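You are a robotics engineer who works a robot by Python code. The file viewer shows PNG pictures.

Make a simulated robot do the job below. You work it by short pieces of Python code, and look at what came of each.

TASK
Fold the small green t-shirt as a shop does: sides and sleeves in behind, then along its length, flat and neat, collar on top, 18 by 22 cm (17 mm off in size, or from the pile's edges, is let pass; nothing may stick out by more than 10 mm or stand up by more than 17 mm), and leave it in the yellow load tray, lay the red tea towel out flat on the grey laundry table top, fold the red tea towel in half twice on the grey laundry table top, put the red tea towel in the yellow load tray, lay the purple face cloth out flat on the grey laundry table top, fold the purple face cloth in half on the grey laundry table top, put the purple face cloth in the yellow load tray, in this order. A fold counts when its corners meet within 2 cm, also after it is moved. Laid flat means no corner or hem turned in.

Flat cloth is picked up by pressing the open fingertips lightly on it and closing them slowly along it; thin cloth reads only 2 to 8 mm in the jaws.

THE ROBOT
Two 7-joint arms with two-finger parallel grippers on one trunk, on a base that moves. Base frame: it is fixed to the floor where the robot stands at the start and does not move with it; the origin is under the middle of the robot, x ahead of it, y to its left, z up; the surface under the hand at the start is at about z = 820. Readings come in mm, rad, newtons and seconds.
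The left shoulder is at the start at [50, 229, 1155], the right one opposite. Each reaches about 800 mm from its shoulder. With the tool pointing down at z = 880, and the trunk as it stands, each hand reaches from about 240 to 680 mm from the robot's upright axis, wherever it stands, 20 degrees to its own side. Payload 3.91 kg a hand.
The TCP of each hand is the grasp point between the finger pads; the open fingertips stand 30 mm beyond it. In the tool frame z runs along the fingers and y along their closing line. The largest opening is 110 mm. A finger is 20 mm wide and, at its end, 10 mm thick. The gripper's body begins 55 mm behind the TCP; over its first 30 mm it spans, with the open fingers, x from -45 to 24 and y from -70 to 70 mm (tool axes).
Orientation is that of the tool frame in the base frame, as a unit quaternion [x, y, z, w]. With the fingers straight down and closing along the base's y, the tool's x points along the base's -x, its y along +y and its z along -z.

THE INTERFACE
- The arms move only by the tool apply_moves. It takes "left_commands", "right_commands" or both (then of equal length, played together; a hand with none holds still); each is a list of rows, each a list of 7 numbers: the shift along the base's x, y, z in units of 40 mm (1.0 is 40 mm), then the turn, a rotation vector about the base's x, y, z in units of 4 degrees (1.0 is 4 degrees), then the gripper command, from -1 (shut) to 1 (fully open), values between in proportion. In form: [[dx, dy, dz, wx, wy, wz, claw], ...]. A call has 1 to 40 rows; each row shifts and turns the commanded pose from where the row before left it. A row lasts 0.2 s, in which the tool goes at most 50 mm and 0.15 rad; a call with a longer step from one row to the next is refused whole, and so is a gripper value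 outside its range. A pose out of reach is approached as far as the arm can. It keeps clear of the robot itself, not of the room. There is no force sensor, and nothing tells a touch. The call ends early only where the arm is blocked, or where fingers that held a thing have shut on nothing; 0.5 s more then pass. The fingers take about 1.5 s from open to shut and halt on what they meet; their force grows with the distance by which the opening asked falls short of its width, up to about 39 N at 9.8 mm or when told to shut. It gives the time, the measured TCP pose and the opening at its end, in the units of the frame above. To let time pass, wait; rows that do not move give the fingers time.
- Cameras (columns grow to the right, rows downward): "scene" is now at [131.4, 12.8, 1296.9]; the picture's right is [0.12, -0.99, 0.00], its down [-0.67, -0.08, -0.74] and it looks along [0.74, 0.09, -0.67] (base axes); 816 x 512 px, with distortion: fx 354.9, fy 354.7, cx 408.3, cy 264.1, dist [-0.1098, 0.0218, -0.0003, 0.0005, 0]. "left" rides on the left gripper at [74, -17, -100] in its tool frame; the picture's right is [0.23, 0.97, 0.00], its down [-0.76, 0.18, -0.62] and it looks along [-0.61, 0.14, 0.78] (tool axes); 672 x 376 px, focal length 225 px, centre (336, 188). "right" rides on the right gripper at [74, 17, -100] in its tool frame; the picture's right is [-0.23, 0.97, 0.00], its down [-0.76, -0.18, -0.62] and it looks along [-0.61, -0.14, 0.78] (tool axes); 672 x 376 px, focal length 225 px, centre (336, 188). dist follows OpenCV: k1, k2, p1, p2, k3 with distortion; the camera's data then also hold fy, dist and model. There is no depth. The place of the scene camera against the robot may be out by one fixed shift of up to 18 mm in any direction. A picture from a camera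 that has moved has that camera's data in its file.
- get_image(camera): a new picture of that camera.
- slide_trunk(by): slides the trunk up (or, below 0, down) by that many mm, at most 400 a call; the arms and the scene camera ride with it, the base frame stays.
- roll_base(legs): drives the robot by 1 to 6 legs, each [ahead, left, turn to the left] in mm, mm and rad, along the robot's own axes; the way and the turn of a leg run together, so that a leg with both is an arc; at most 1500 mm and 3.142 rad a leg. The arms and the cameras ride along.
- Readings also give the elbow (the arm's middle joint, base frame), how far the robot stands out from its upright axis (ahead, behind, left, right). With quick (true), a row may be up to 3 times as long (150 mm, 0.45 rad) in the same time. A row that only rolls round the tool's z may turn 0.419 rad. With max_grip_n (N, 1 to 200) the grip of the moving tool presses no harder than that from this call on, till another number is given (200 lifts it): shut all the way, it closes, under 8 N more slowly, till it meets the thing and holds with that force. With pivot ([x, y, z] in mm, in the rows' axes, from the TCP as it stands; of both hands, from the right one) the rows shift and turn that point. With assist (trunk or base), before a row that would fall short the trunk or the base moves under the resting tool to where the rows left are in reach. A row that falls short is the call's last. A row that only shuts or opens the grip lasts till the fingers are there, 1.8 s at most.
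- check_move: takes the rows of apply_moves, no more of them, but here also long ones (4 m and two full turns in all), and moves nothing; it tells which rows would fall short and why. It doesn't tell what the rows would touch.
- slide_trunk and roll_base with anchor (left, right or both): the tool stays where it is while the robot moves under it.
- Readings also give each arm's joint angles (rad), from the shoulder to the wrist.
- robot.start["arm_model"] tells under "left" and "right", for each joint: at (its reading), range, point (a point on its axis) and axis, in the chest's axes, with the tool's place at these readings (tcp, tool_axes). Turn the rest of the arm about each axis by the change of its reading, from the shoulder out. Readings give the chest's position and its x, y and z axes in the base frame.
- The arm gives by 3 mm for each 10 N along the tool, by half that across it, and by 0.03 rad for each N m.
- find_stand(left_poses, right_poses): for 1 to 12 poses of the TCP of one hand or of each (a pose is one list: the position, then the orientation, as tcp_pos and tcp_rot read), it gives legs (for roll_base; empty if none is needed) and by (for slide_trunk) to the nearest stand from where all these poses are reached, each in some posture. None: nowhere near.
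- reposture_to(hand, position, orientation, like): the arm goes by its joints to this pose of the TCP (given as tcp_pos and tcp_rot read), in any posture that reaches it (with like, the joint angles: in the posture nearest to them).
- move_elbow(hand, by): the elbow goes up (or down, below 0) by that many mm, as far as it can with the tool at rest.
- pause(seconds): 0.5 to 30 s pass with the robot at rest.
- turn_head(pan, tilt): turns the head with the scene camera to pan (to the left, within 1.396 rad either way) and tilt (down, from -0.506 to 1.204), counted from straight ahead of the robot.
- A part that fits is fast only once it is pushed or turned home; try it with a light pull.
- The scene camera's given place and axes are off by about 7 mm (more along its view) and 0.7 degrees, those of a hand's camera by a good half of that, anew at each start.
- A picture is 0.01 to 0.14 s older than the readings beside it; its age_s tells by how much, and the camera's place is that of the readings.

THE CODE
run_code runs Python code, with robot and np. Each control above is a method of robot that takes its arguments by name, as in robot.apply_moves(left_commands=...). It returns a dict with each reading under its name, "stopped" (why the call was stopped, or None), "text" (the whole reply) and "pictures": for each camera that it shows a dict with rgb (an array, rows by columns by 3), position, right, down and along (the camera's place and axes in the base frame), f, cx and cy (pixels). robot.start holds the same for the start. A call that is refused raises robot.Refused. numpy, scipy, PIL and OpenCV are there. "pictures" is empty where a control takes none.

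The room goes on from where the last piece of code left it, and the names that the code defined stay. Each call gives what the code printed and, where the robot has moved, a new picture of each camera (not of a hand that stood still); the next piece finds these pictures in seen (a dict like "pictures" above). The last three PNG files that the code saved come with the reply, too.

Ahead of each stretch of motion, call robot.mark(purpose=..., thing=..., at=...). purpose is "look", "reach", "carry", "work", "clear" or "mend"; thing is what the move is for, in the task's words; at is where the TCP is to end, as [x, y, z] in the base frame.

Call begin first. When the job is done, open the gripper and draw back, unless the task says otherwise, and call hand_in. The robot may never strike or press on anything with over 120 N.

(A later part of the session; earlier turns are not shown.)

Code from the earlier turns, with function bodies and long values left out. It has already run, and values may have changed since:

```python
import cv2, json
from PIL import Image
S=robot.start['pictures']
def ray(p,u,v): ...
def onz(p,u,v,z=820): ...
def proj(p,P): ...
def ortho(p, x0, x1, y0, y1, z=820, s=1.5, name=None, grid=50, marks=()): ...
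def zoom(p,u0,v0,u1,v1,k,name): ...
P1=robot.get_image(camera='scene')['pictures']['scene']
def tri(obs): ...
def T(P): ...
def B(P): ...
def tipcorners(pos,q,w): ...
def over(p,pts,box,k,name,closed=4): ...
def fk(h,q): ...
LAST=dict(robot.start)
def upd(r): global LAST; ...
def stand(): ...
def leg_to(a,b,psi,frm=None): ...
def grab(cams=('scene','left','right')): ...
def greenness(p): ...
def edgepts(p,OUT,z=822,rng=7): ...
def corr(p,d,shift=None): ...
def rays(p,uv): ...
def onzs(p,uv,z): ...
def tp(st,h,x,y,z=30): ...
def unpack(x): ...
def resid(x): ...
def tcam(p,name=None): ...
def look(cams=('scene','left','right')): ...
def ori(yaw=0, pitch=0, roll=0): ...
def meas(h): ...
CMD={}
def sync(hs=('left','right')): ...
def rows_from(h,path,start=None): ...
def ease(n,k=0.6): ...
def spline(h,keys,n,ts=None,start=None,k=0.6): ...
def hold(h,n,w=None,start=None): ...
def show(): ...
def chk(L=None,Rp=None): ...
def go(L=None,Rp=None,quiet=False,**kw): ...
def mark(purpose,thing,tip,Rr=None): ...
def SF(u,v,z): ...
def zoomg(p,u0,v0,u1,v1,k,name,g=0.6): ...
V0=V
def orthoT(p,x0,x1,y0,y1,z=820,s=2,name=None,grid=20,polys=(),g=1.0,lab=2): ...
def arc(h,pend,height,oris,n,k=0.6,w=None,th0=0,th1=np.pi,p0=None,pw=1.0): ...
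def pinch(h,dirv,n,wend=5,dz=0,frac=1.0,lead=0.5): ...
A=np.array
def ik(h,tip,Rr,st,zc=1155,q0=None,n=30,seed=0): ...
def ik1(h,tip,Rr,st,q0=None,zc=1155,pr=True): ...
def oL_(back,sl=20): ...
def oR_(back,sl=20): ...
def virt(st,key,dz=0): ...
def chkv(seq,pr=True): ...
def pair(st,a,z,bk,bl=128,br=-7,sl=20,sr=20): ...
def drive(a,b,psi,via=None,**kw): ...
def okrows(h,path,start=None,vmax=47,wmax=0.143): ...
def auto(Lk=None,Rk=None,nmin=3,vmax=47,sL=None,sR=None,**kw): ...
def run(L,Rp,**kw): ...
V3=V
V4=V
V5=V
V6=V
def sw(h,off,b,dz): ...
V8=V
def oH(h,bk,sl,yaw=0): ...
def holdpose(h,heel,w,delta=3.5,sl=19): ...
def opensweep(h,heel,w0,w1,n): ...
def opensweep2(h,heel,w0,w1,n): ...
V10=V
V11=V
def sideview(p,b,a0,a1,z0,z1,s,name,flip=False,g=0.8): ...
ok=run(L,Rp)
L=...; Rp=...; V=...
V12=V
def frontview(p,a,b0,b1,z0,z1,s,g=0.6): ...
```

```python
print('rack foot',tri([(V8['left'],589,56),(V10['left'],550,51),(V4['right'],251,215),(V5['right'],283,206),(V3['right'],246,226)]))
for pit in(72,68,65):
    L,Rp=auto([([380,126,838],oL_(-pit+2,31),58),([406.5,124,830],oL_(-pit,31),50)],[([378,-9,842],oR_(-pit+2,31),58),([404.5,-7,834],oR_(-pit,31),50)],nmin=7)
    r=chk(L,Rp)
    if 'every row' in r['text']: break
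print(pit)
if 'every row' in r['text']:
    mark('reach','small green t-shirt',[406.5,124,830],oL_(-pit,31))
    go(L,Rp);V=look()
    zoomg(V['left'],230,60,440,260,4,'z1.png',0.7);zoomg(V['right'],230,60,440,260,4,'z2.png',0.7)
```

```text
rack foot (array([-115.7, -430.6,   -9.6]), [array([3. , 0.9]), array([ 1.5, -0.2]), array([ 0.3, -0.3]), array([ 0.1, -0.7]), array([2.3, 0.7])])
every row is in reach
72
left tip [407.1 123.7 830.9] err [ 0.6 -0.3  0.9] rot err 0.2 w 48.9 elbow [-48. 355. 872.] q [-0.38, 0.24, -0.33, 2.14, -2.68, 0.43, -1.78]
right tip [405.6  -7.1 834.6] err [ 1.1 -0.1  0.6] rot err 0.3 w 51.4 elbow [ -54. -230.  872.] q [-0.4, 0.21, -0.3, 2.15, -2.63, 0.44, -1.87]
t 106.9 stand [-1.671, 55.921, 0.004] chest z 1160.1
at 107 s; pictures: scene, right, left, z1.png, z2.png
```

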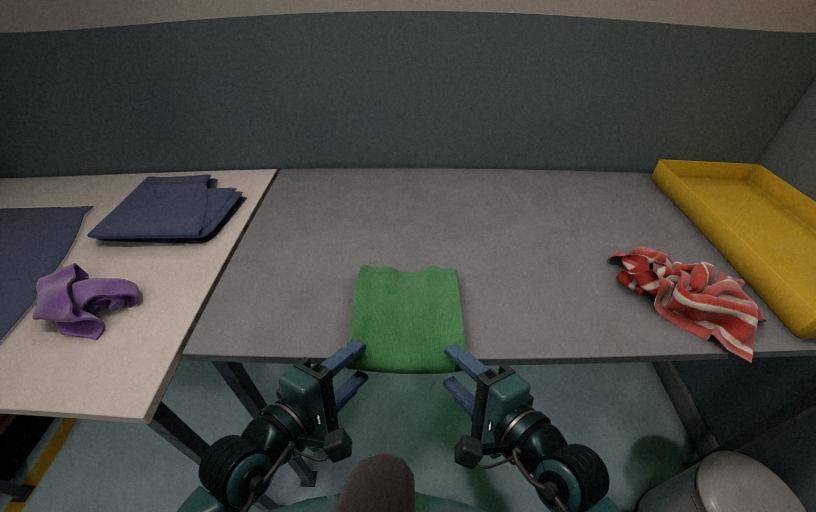

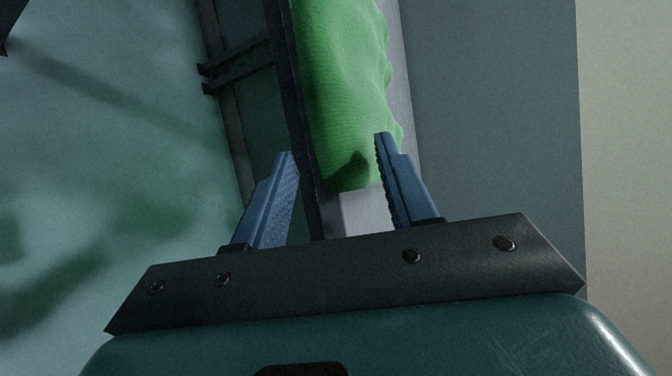

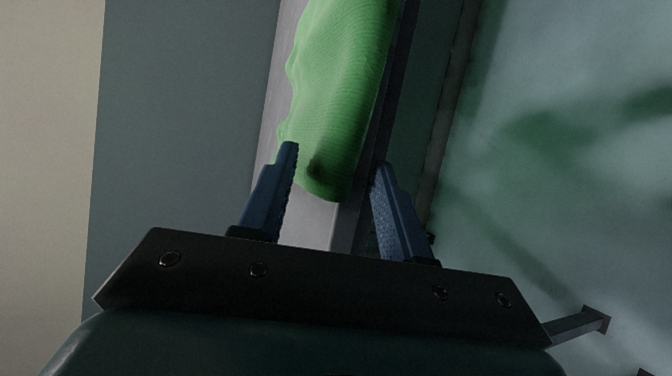

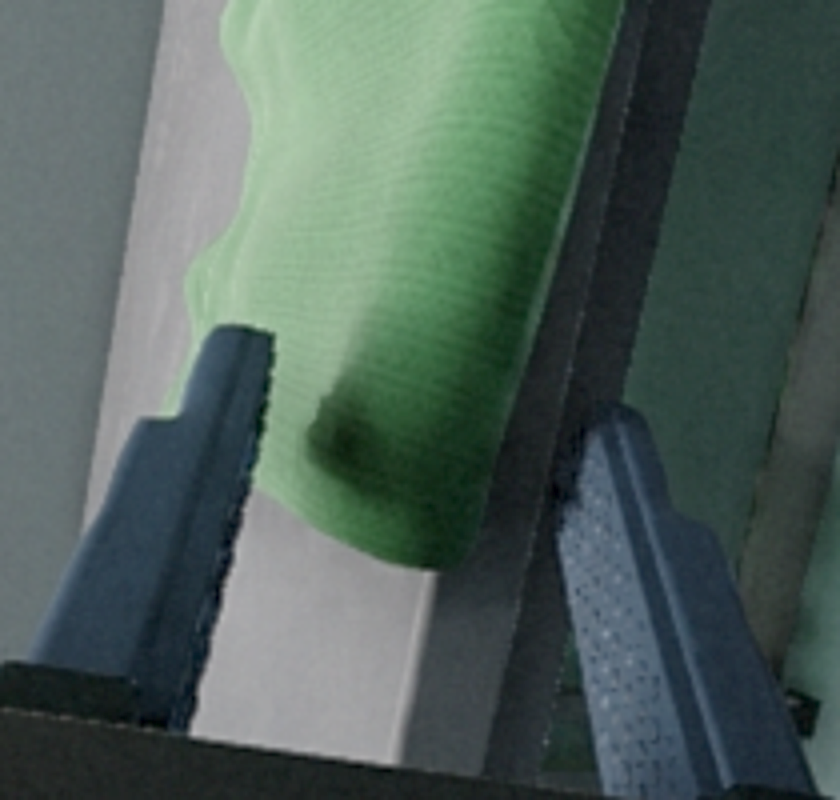

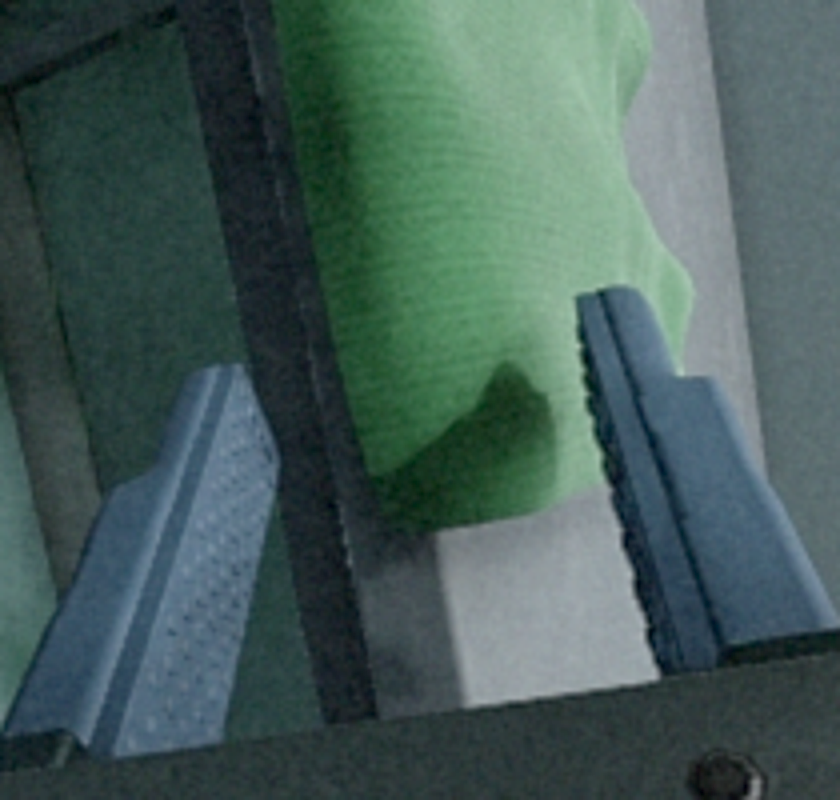

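```python
V13=V
print(V['left']['position'],V['right']['position'])
Image.fromarray(np.vstack([frontview(V['left'],420,-100,240,770,890,4),frontview(V['right'],416,-100,240,770,890,4)])).save('o1.png')
tl=[]
for h in('left','right'):
    p,Rr=meas(h);w=LAST[h+'_grip_width']
    for s in(-1,1): tl+= [p+Rr.apply([x,s*(w/2+y),0]) for x,y in((-10,0),(10,0),(10,10),(-10,10))]
over(V['scene'],np.array(tl),(320,320,500,420),7,'z1.png')
```

```text
[274.6 120.5 892.8] [274.9 -11.5 895. ]
at 107 s; pictures: o1.png, z1.png
```

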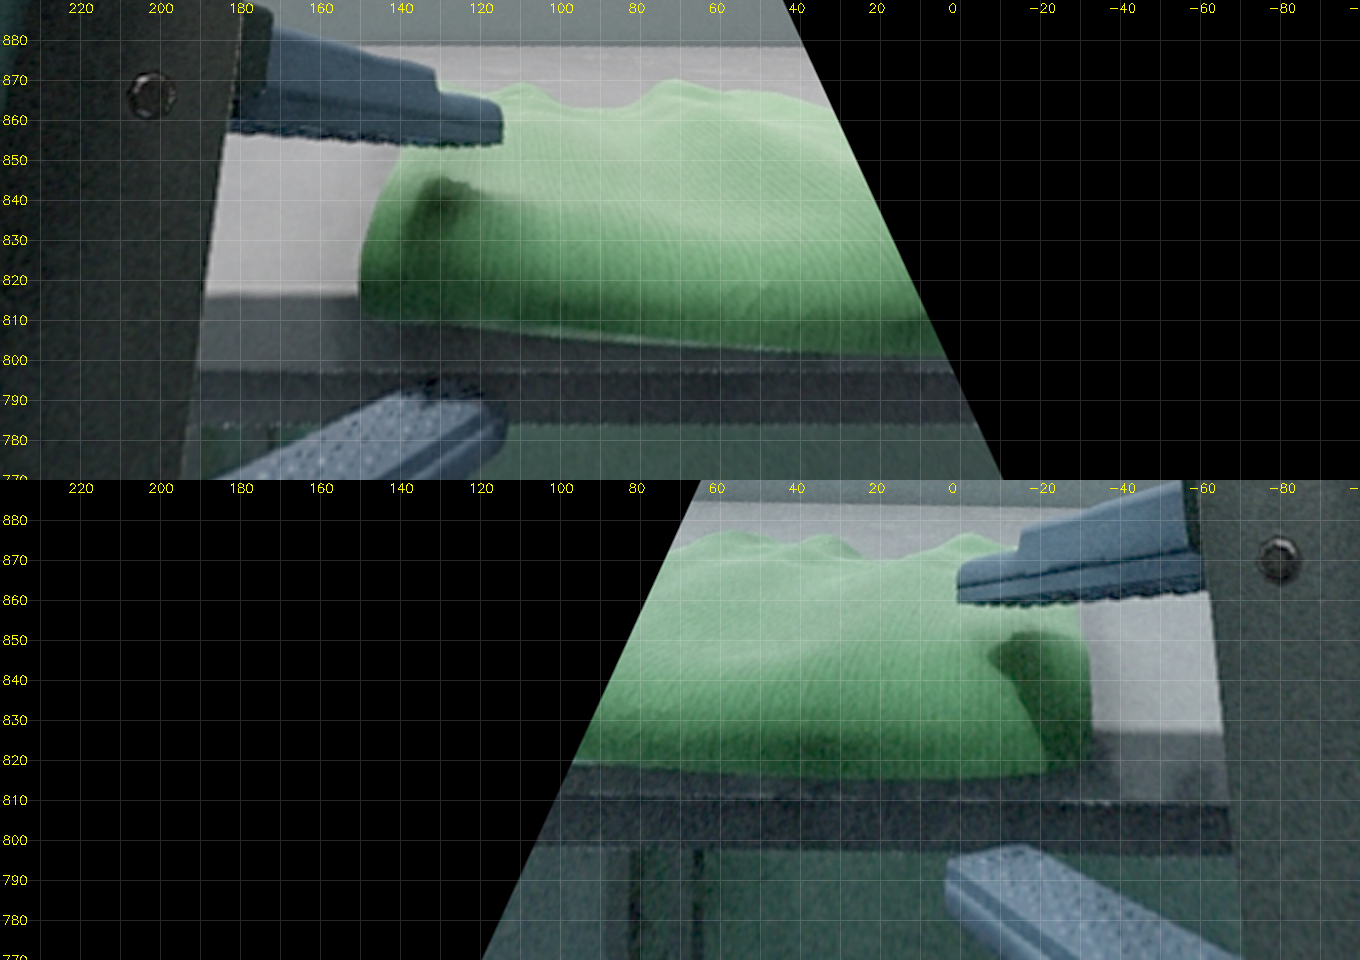

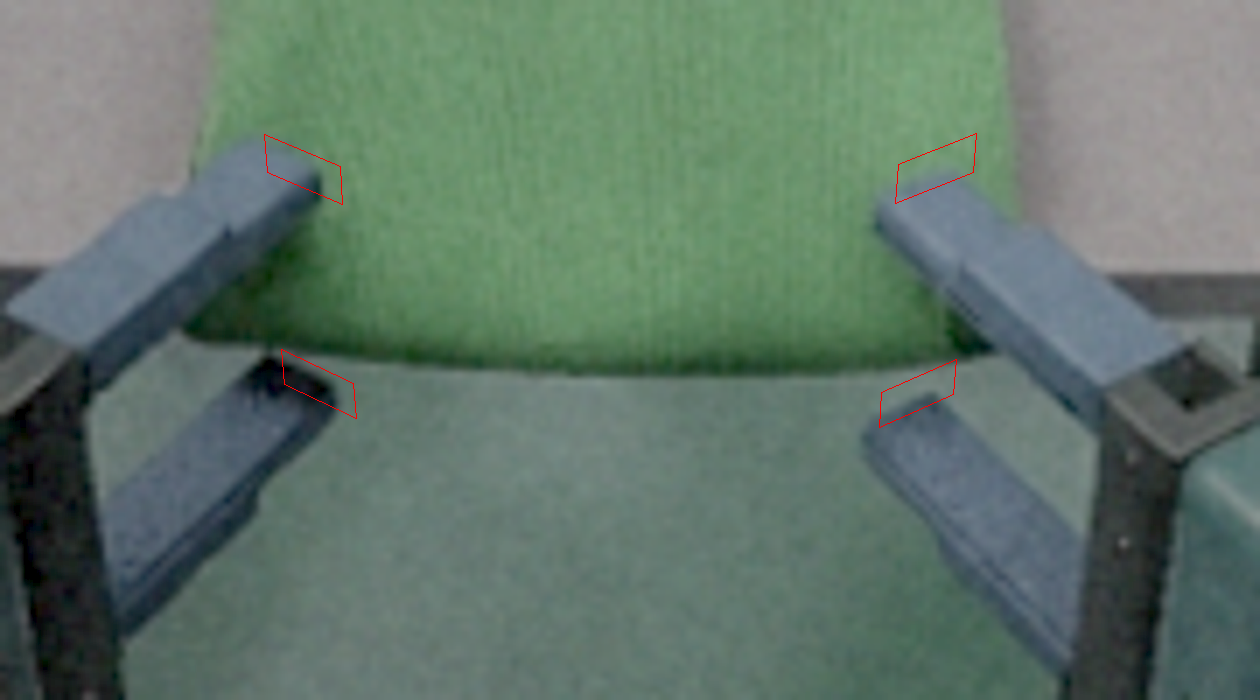

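```python
mark('carry','small green t-shirt',[440,124,1075],oL_(-15,31))
pl,Rl,_=CMD['left'];pr,Rr_,_=CMD['right']
ws=[42,34,26,18,0,0,0]
L=[(pl+A([1,0,0])*min(1,(i+1)/2),Rl,w) for i,w in enumerate(ws)];Rp=[(pr+A([3,0,2.5])*min(1,(i+1)/2),Rr_,w) for i,w in enumerate(ws)]
go(L,Rp);V=look()
zoomg(V['left'],230,60,440,260,4,'z1.png',0.7);zoomg(V['right'],230,60,440,260,4,'z2.png',0.7)
```

```text
left tip [408.  124.2 831.4] err [0.5 0.2 1.4] rot err 0.2 w 6.7 elbow [-50. 349. 871.] q [-0.38, 0.22, -0.32, 2.14, -2.64, 0.44, -1.84]
right tip [409.4  -7.2 836.9] err [ 1.9 -0.2  0.4] rot err 0.3 w 8.6 elbow [ -52. -223.  870.] q [-0.39, 0.18, -0.29, 2.15, -2.61, 0.47, -1.9]
t 118.7 stand [-1.682, 55.822, 0.004] chest z 1159.5
at 119 s; pictures: scene, right, left, z1.png, z2.png
```

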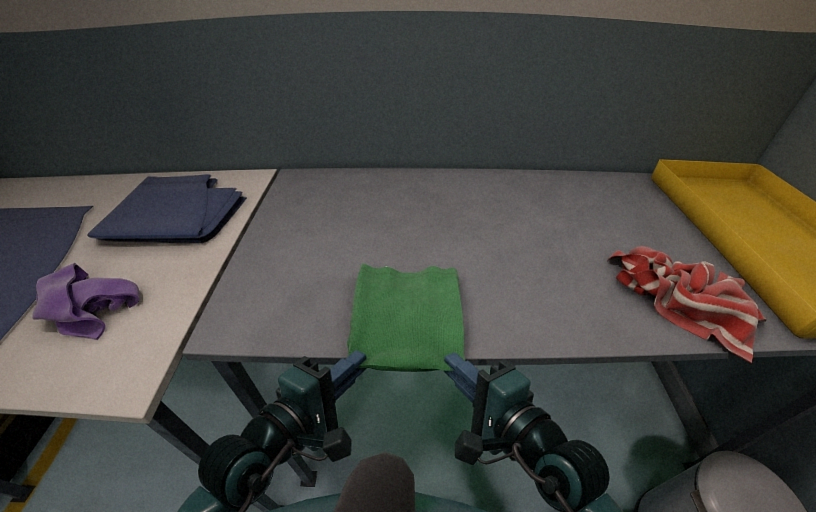

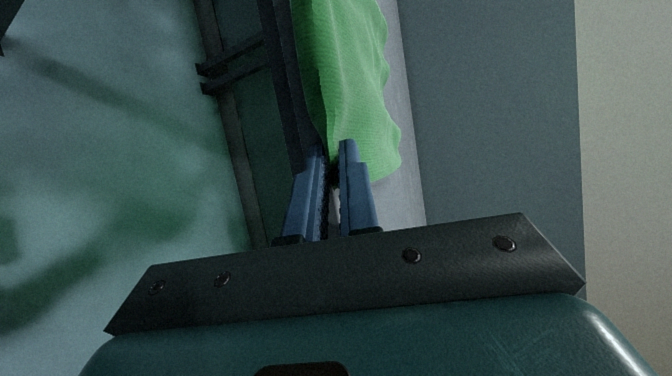

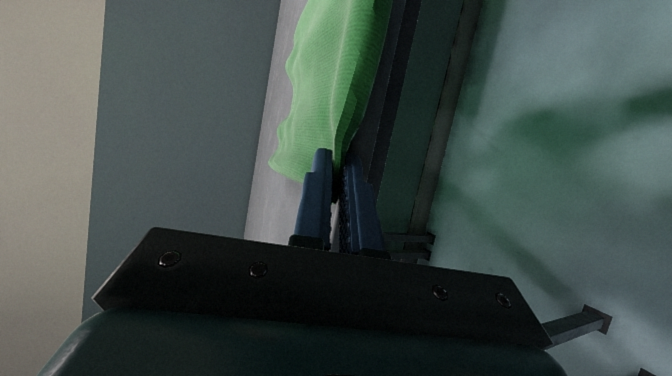

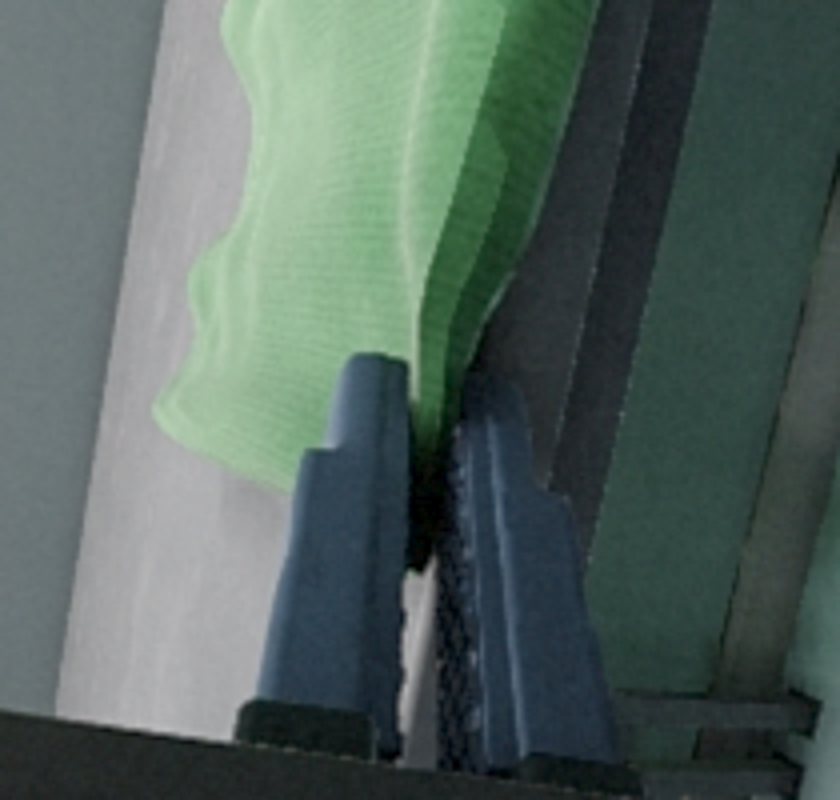

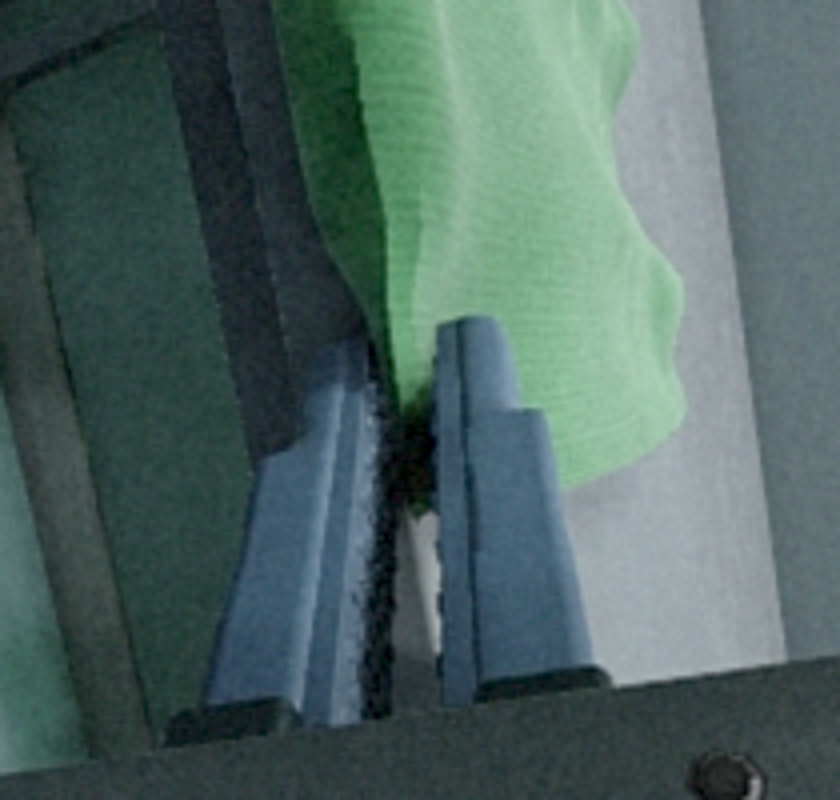

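```python
pts=[(415,880,-62,2,6),(432,960,-45,0,4),(455,1030,-30,-3,2),(470,1082,-20,-4,1.5)]
kl=[([a,124.5,z],oL_(bk,31),0) for a,z,bk,da,dz in pts];kr=[([a+da,-7.5,z+dz],oR_(bk,31),0) for a,z,bk,da,dz in pts]
L,Rp=auto(kl,kr,nmin=20)
if run(L,Rp):
    V=look()
    Image.fromarray(frontview(V['scene'],470,-70,190,820,1100,3.5,g=0.7)).save('o1.png')
```

```text
every row is in reach
left tip [ 470.3  124.7 1083.1] err [0.3 0.2 1.1] rot err 0.4 w 6.5 elbow [ 305.  364. 1007.] q [0.97, 0.27, -0.38, 1.95, -2.04, 1.97, -0.65]
right tip [ 467.2   -7.5 1083.9] err [1.2 0.  0.4] rot err 0.3 w 8.2 elbow [ 306. -252. 1008.] q [0.98, 0.29, -0.39, 1.96, -2.02, 1.96, -0.61]
t 123.2 stand [-1.671, 55.921, 0.004] chest z 1160.3
at 125 s; pictures: scene, right, left, o1.png
```

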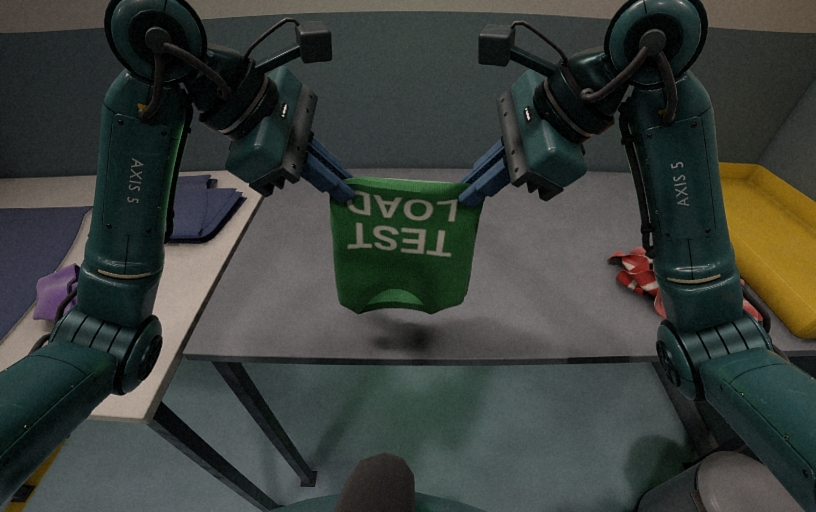

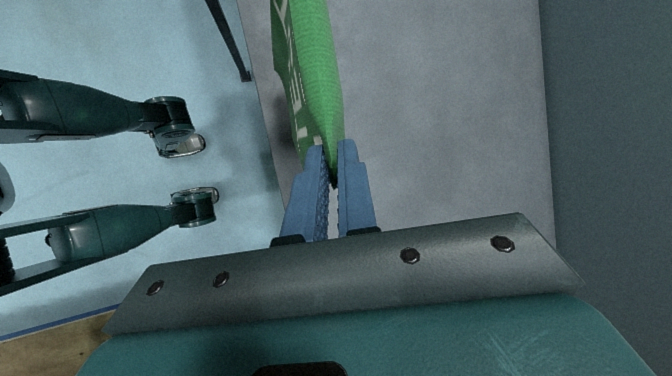

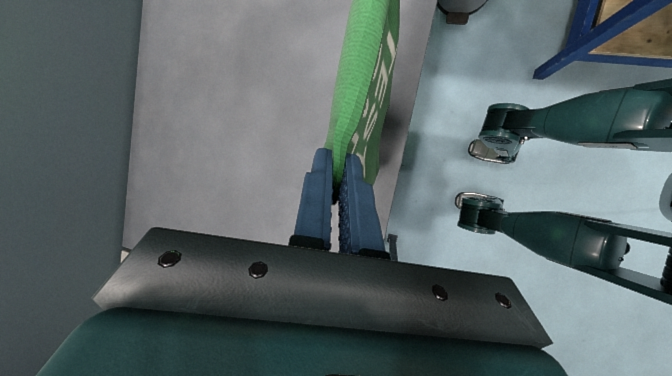

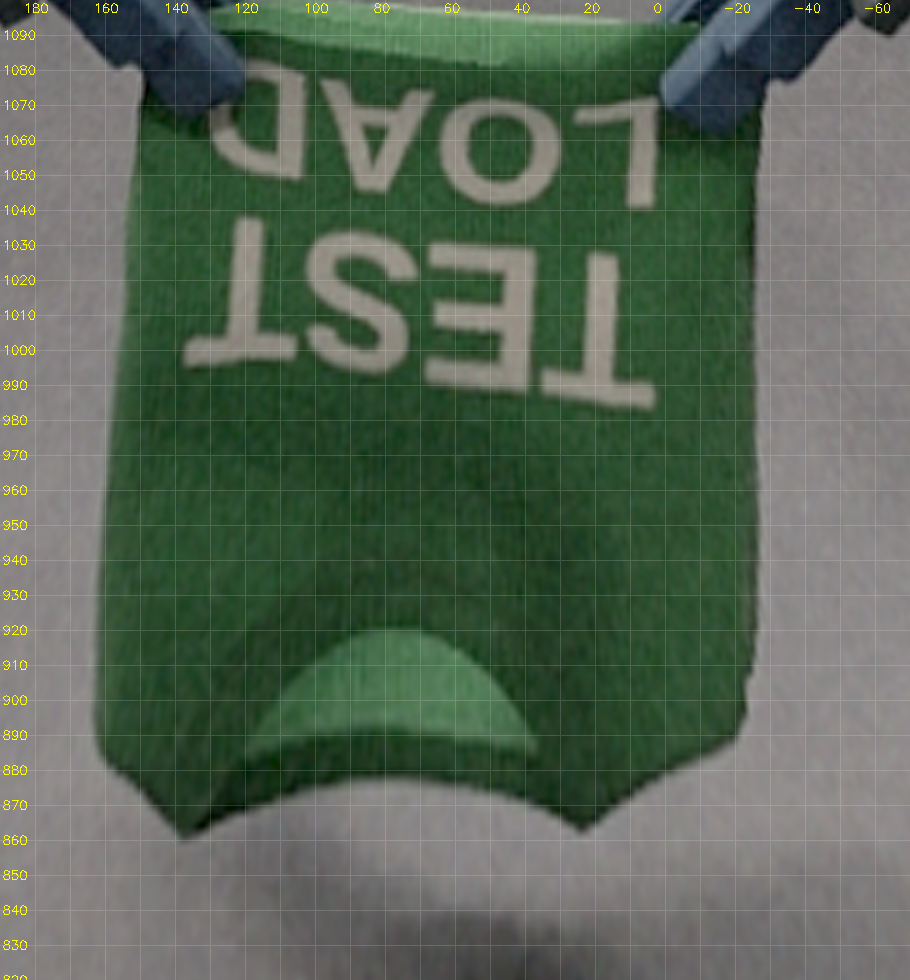

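```python
V14=V
zoomg(V['left'],300,0,430,210,5,'z1.png',0.7);zoomg(V['right'],250,0,380,210,5,'z2.png',0.7);zoomg(V['scene'],310,160,510,330,6,'z3.png',0.6)
print(V['left']['position'],V['right']['position'],V['scene']['position'])
```

```text
[ 436.6  121.1 1225.4] [ 435.3  -12.  1223.8] [ 123.7   53.8 1294.8]
at 125 s; pictures: z1.png, z2.png, z3.png
```

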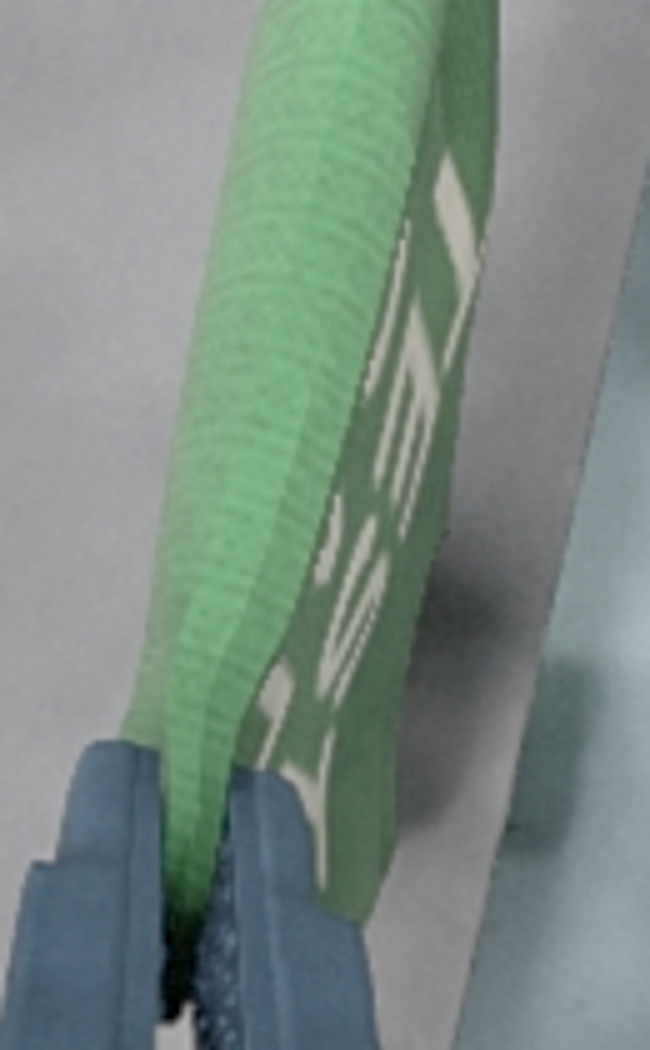

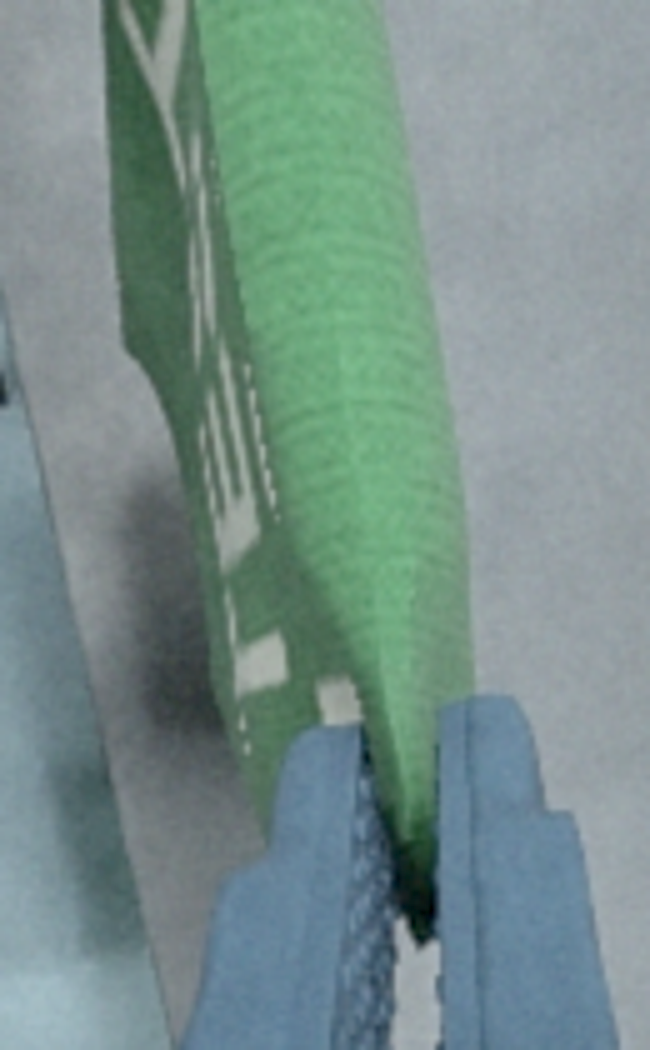

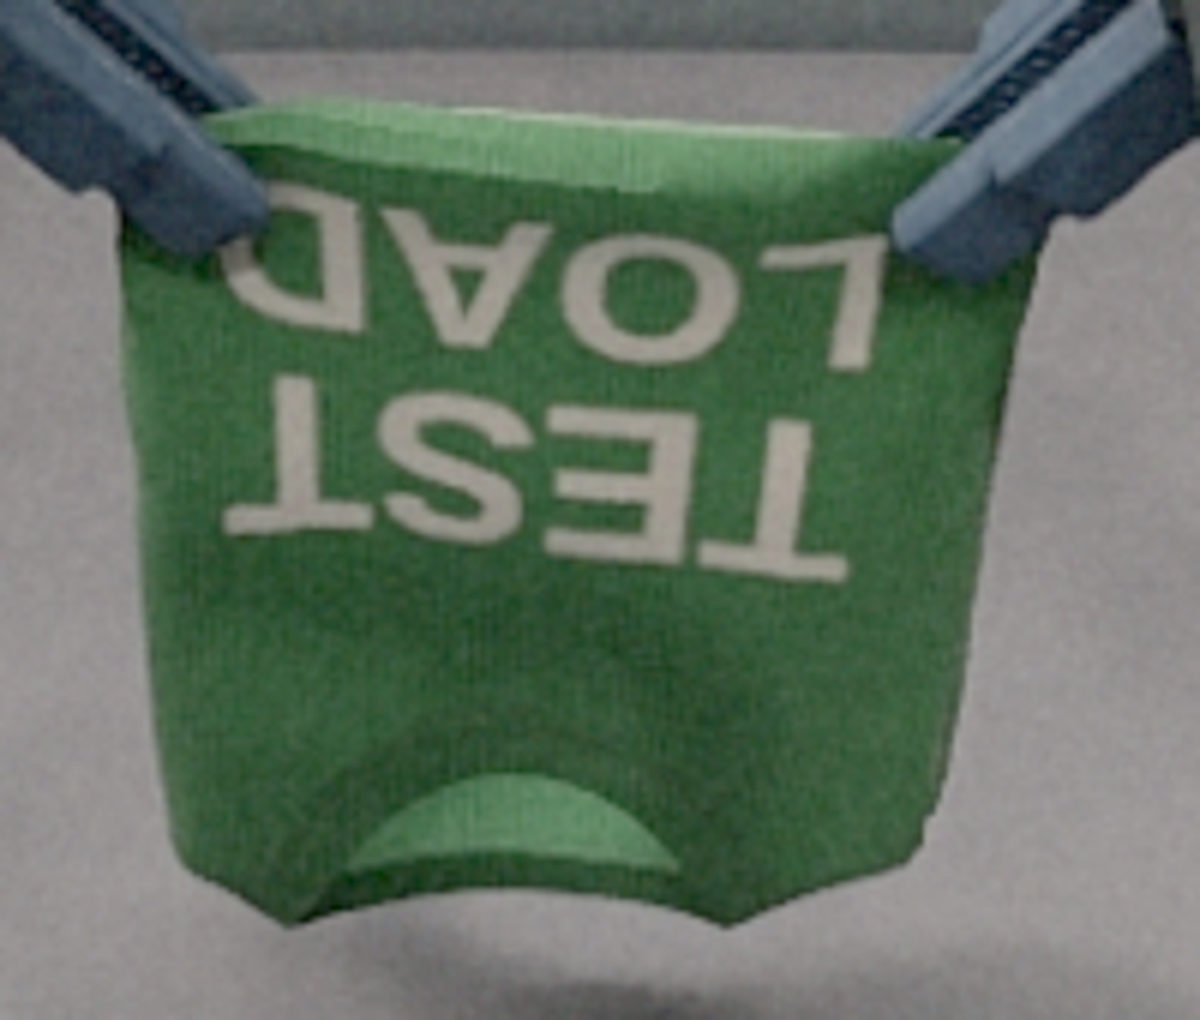

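```python
def Z(x,y,u0,v0,k): return (u0+x/k-0.5,v0+y/k-0.5)
sc=lambda x,y:(V['scene'],*Z(x,y,310,160,6));lf=lambda x,y:(V['left'],*Z(x,y,300,0,5));rt=lambda x,y:(V['right'],*Z(x,y,250,0,5))
for nm,o in dict(neckL=[sc(288,927),rt(124,350),lf(396,840)],neckR=[sc(726,927),rt(216,700),lf(449,535)],shL=[sc(182,862),lf(365,925)],TR=[sc(790,422),lf(444,155),rt(258,660)],TL=[sc(224,533),lf(322,888)]).items():
    X,e=tri(o);print(nm,X,e)
for z in(870,880,890,900):
    print(z,[onz(*sc(*xy),z).round(0)[:2] for xy in((288,927),(726,927),(182,862),(915,858),(935,810))])
```

```text
neckL [451.3 126.9 888.6] [array([ 3.8, -1.7]), array([-1.2,  1.9]), array([-0.8,  5. ])]
neckR [456.7  29.  880.6] [array([-2.6, -0.4]), array([-0.4,  2.2]), array([-0.4, -0.8])]
shL [452.8 150.2 907.9] [array([ 4.2, -0.5]), array([0.1, 4.2])]
TR [ 457.7   17.5 1037.8] [array([ 1.6, -0.7]), array([2.9, 2.9]), array([ 2.5, -1.1])]
TL [ 458.   133.5 1006.5] [array([ 1.2, -0.1]), array([0. , 1.6])]
870 [array([463., 136.]), array([465.,  24.]), array([484., 166.]), array([488., -26.]), array([505., -33.])]
880 [array([455., 134.]), array([457.,  25.]), array([475., 163.]), array([480., -24.]), array([496., -31.])]
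890 [array([447., 132.]), array([448.,  26.]), array([467., 161.]), array([471., -22.]), array([487., -29.])]
900 [array([439., 130.]), array([440.,  26.]), array([458., 158.]), array([462., -20.]), array([478., -27.])]
at 125 s; pictures: none, as the robot has not moved
```

```python
def vline(p,uvs):
    o=p['position'];d=[ray(p,*uv)[1] for uv in uvs];az=[np.degrees(np.arctan2(x[1],x[0])) for x in d];return o.round(),np.round(az,1)
print(vline(V11['left'],[(492,133),(635,3)]),vline(V11['left'],[(472,58),(508,3)]),vline(V14['left'],[(572,40),(585,2)]))
for uv in((0,295),(90,345),(0,265),(110,300),(150,270)): print(uv,[onz(V6['right'],*uv,z)[:2].round() for z in(750,850,900)])
print(V6['right']['position'])
# tray + wall
P1['st']=dict(robot.start);P1t=tcam(P1);S0=dict(S['scene']);S0['st']=dict(robot.start);S0t=tcam(S0)
print('tray far-left top',tri([(P1t,289.5,46),(V14['scene'],659,160)]) )
for nm,uv in dict(nl_bot=(450,138),nl_top=(453,115),nr_top=(528,64),nr_bot=(524,86),fr_top=(371,14),fl_top=(289,46),fl_bot=(291,64),tablecorner=(533,85)).items(): print(nm,[onz(P1t,*uv,z)[:2].round() for z in(819,869,874)])
print('wall base',[onz(V12['scene'],*uv,0).round() for uv in((668,362),(720,450))],'bin',onz(V14['left'],455,18,20),onz(V0['right'],93,37,20),onz(V0['right'],70,8,20))
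zoomg(P1,270,0,560,150,5,'z1.png',0.7);zoomg(V6['right'],0,200,260,376,4,'z2.png',0.7);zoomg(V11['left'],440,0,672,180,5,'z3.png',0.6)
```

```text
(array([572., 291., 976.]), array([-134.6, -134.1])) (array([572., 291., 976.]), array([-119.7, -119.4])) (array([ 437.,  121., 1225.]), array([-132.1, -126.8]))
(0, 295) [array([-2951.,  -877.]), array([-1320.,  -467.]), array([-505., -263.])]
(90, 345) [array([-1269.,  -944.]), array([-408., -504.]), array([  22., -284.])]
(0, 265) [array([-1790.,  -424.]), array([-690., -222.]), array([-141., -121.])]
(110, 300) [array([-449., -433.]), array([  37., -227.]), array([ 279., -124.])]
(150, 270) [array([ -43., -254.]), array([ 257., -130.]), array([406., -68.])]
[611.   17.2 968.4]
tray far-left top (array([1008.6, -634. ,  870.5]), [array([0. , 0.1]), array([ 0.1, -0.1])])
nl_bot [array([ 448., -629.]), array([ 408., -567.]), array([ 404., -561.])]
nl_top [array([ 498., -707.]), array([ 452., -637.]), array([ 447., -630.])]
nr_top [array([  502., -1077.]), array([ 456., -966.]), array([ 451., -955.])]
nr_bot [array([ 445., -950.]), array([ 405., -853.]), array([ 401., -843.])]
fr_top [array([ 1127., -1066.]), array([1011., -956.]), array([1000., -945.])]
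fl_top [array([1130., -706.]), array([1014., -636.]), array([1002., -629.])]
fl_bot [array([1017., -630.]), array([ 914., -569.]), array([ 903., -563.])]
tablecorner [array([ 431., -972.]), array([ 392., -873.]), array([ 388., -863.])]
wall base [array([  895., -1062.,     0.]), array([  519., -1084.,     0.])] bin [ 295.  -632.2   20. ] [ 311.8 -630.8   20. ] [ 229.4 -633.8   20. ]
at 125 s; pictures: z1.png, z2.png, z3.png
```

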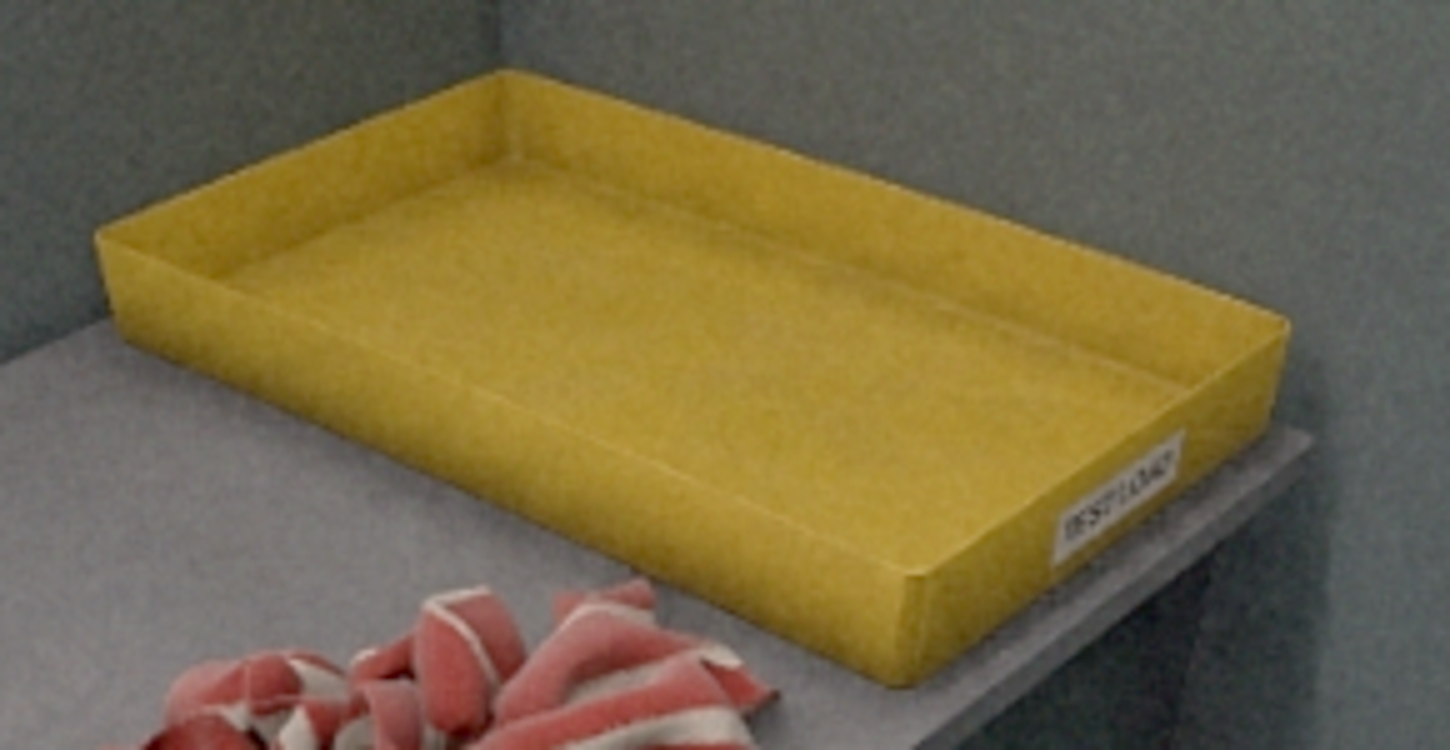

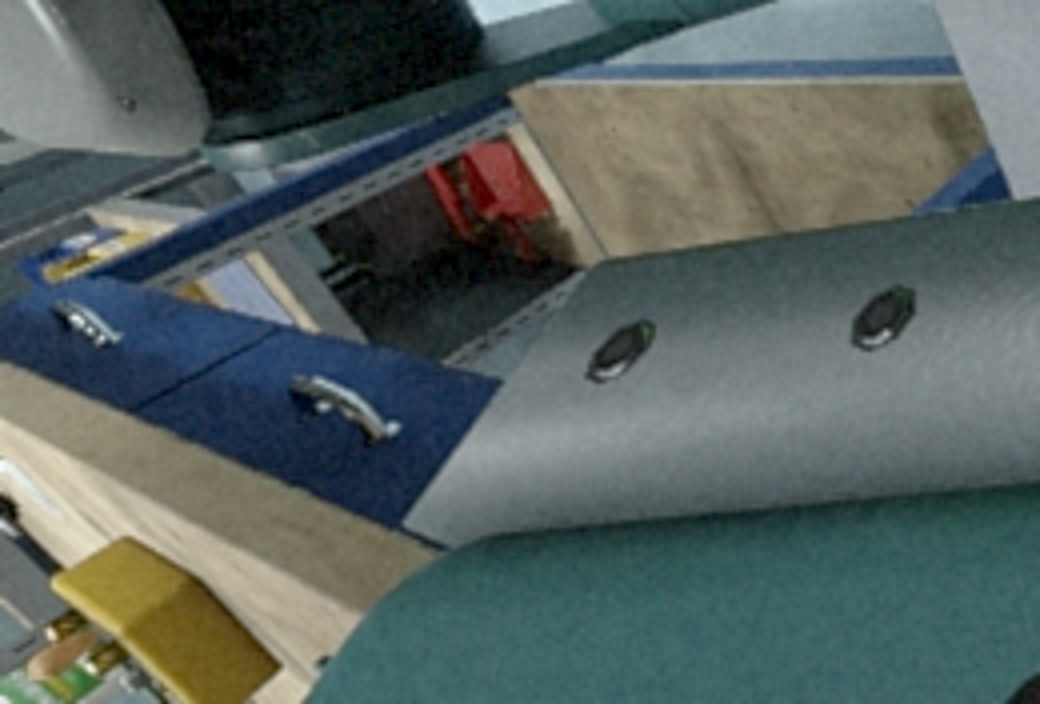

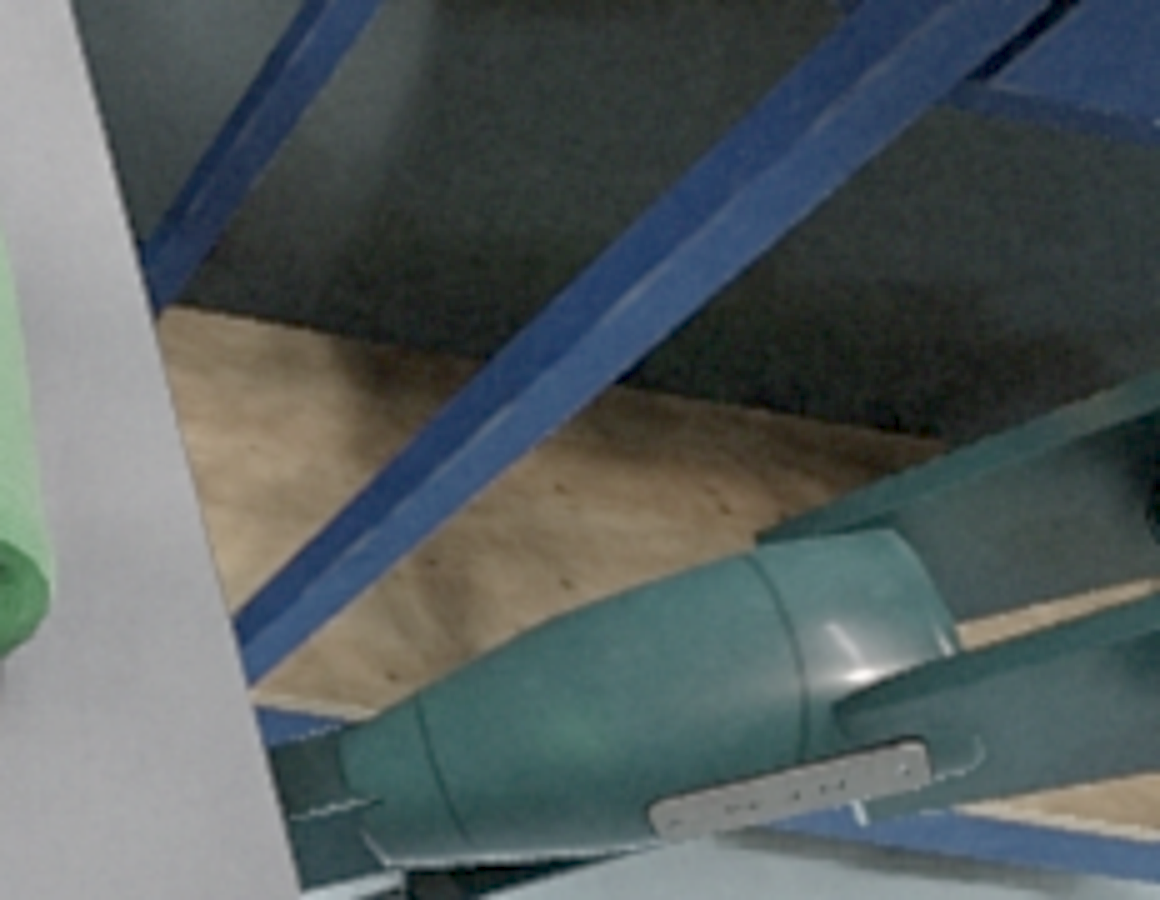

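```python
zoomg(V14['scene'],620,340,816,512,6,'z1.png',0.5)
zoomg(V12['scene'],620,340,816,512,6,'z1.png',0.5)
print(vline(P1t,[(369.3,2),(369.5,12)]),vline(S0t,[(747,170),(812,75)]),vline(V12['scene'],[(760,160),(812,85)]))
print('feet',[onz(V4['left'],*uv,30).round() for uv in((424,95),(465,107),(407,140),(450,145))],[onz(V14['left'],*uv,30).round() for uv in((469,150),(505,164),(456,200),(500,196))])
print('knees',[onz(V14['left'],*uv,480).round() for uv in((490,105),(480,135),(462,203),(457,230))])
print(LAST['stands out'])
orthoT(V12['scene'],200,1100,-1200,-500,z=0,s=1.2,grid=50,name='o1.png',g=0.5)
```

```text
(array([  81.,  -71., 1272.]), array([-43.4, -43.3])) (array([ 128.,   -5., 1292.]), array([-47.1, -47.3])) (array([ 124.,   54., 1295.]), array([-48.5, -48.5]))
feet [array([ 84., -35.,  30.]), array([-105.,  -27.,   30.]), array([ 93., 169.,  30.]), array([-106.,  145.,   30.])] [array([ 94., -48.,  30.]), array([-69., -13.,  30.]), array([ 92., 197.,  30.]), array([-86., 136.,  30.])]
knees [array([ 200., -118.,  480.]), array([205., -32., 480.]), array([204., 174., 480.]), array([197., 258., 480.])]
[510.0, 300.0, 370.0, 370.0]
at 125 s; pictures: z1.png, o1.png
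```

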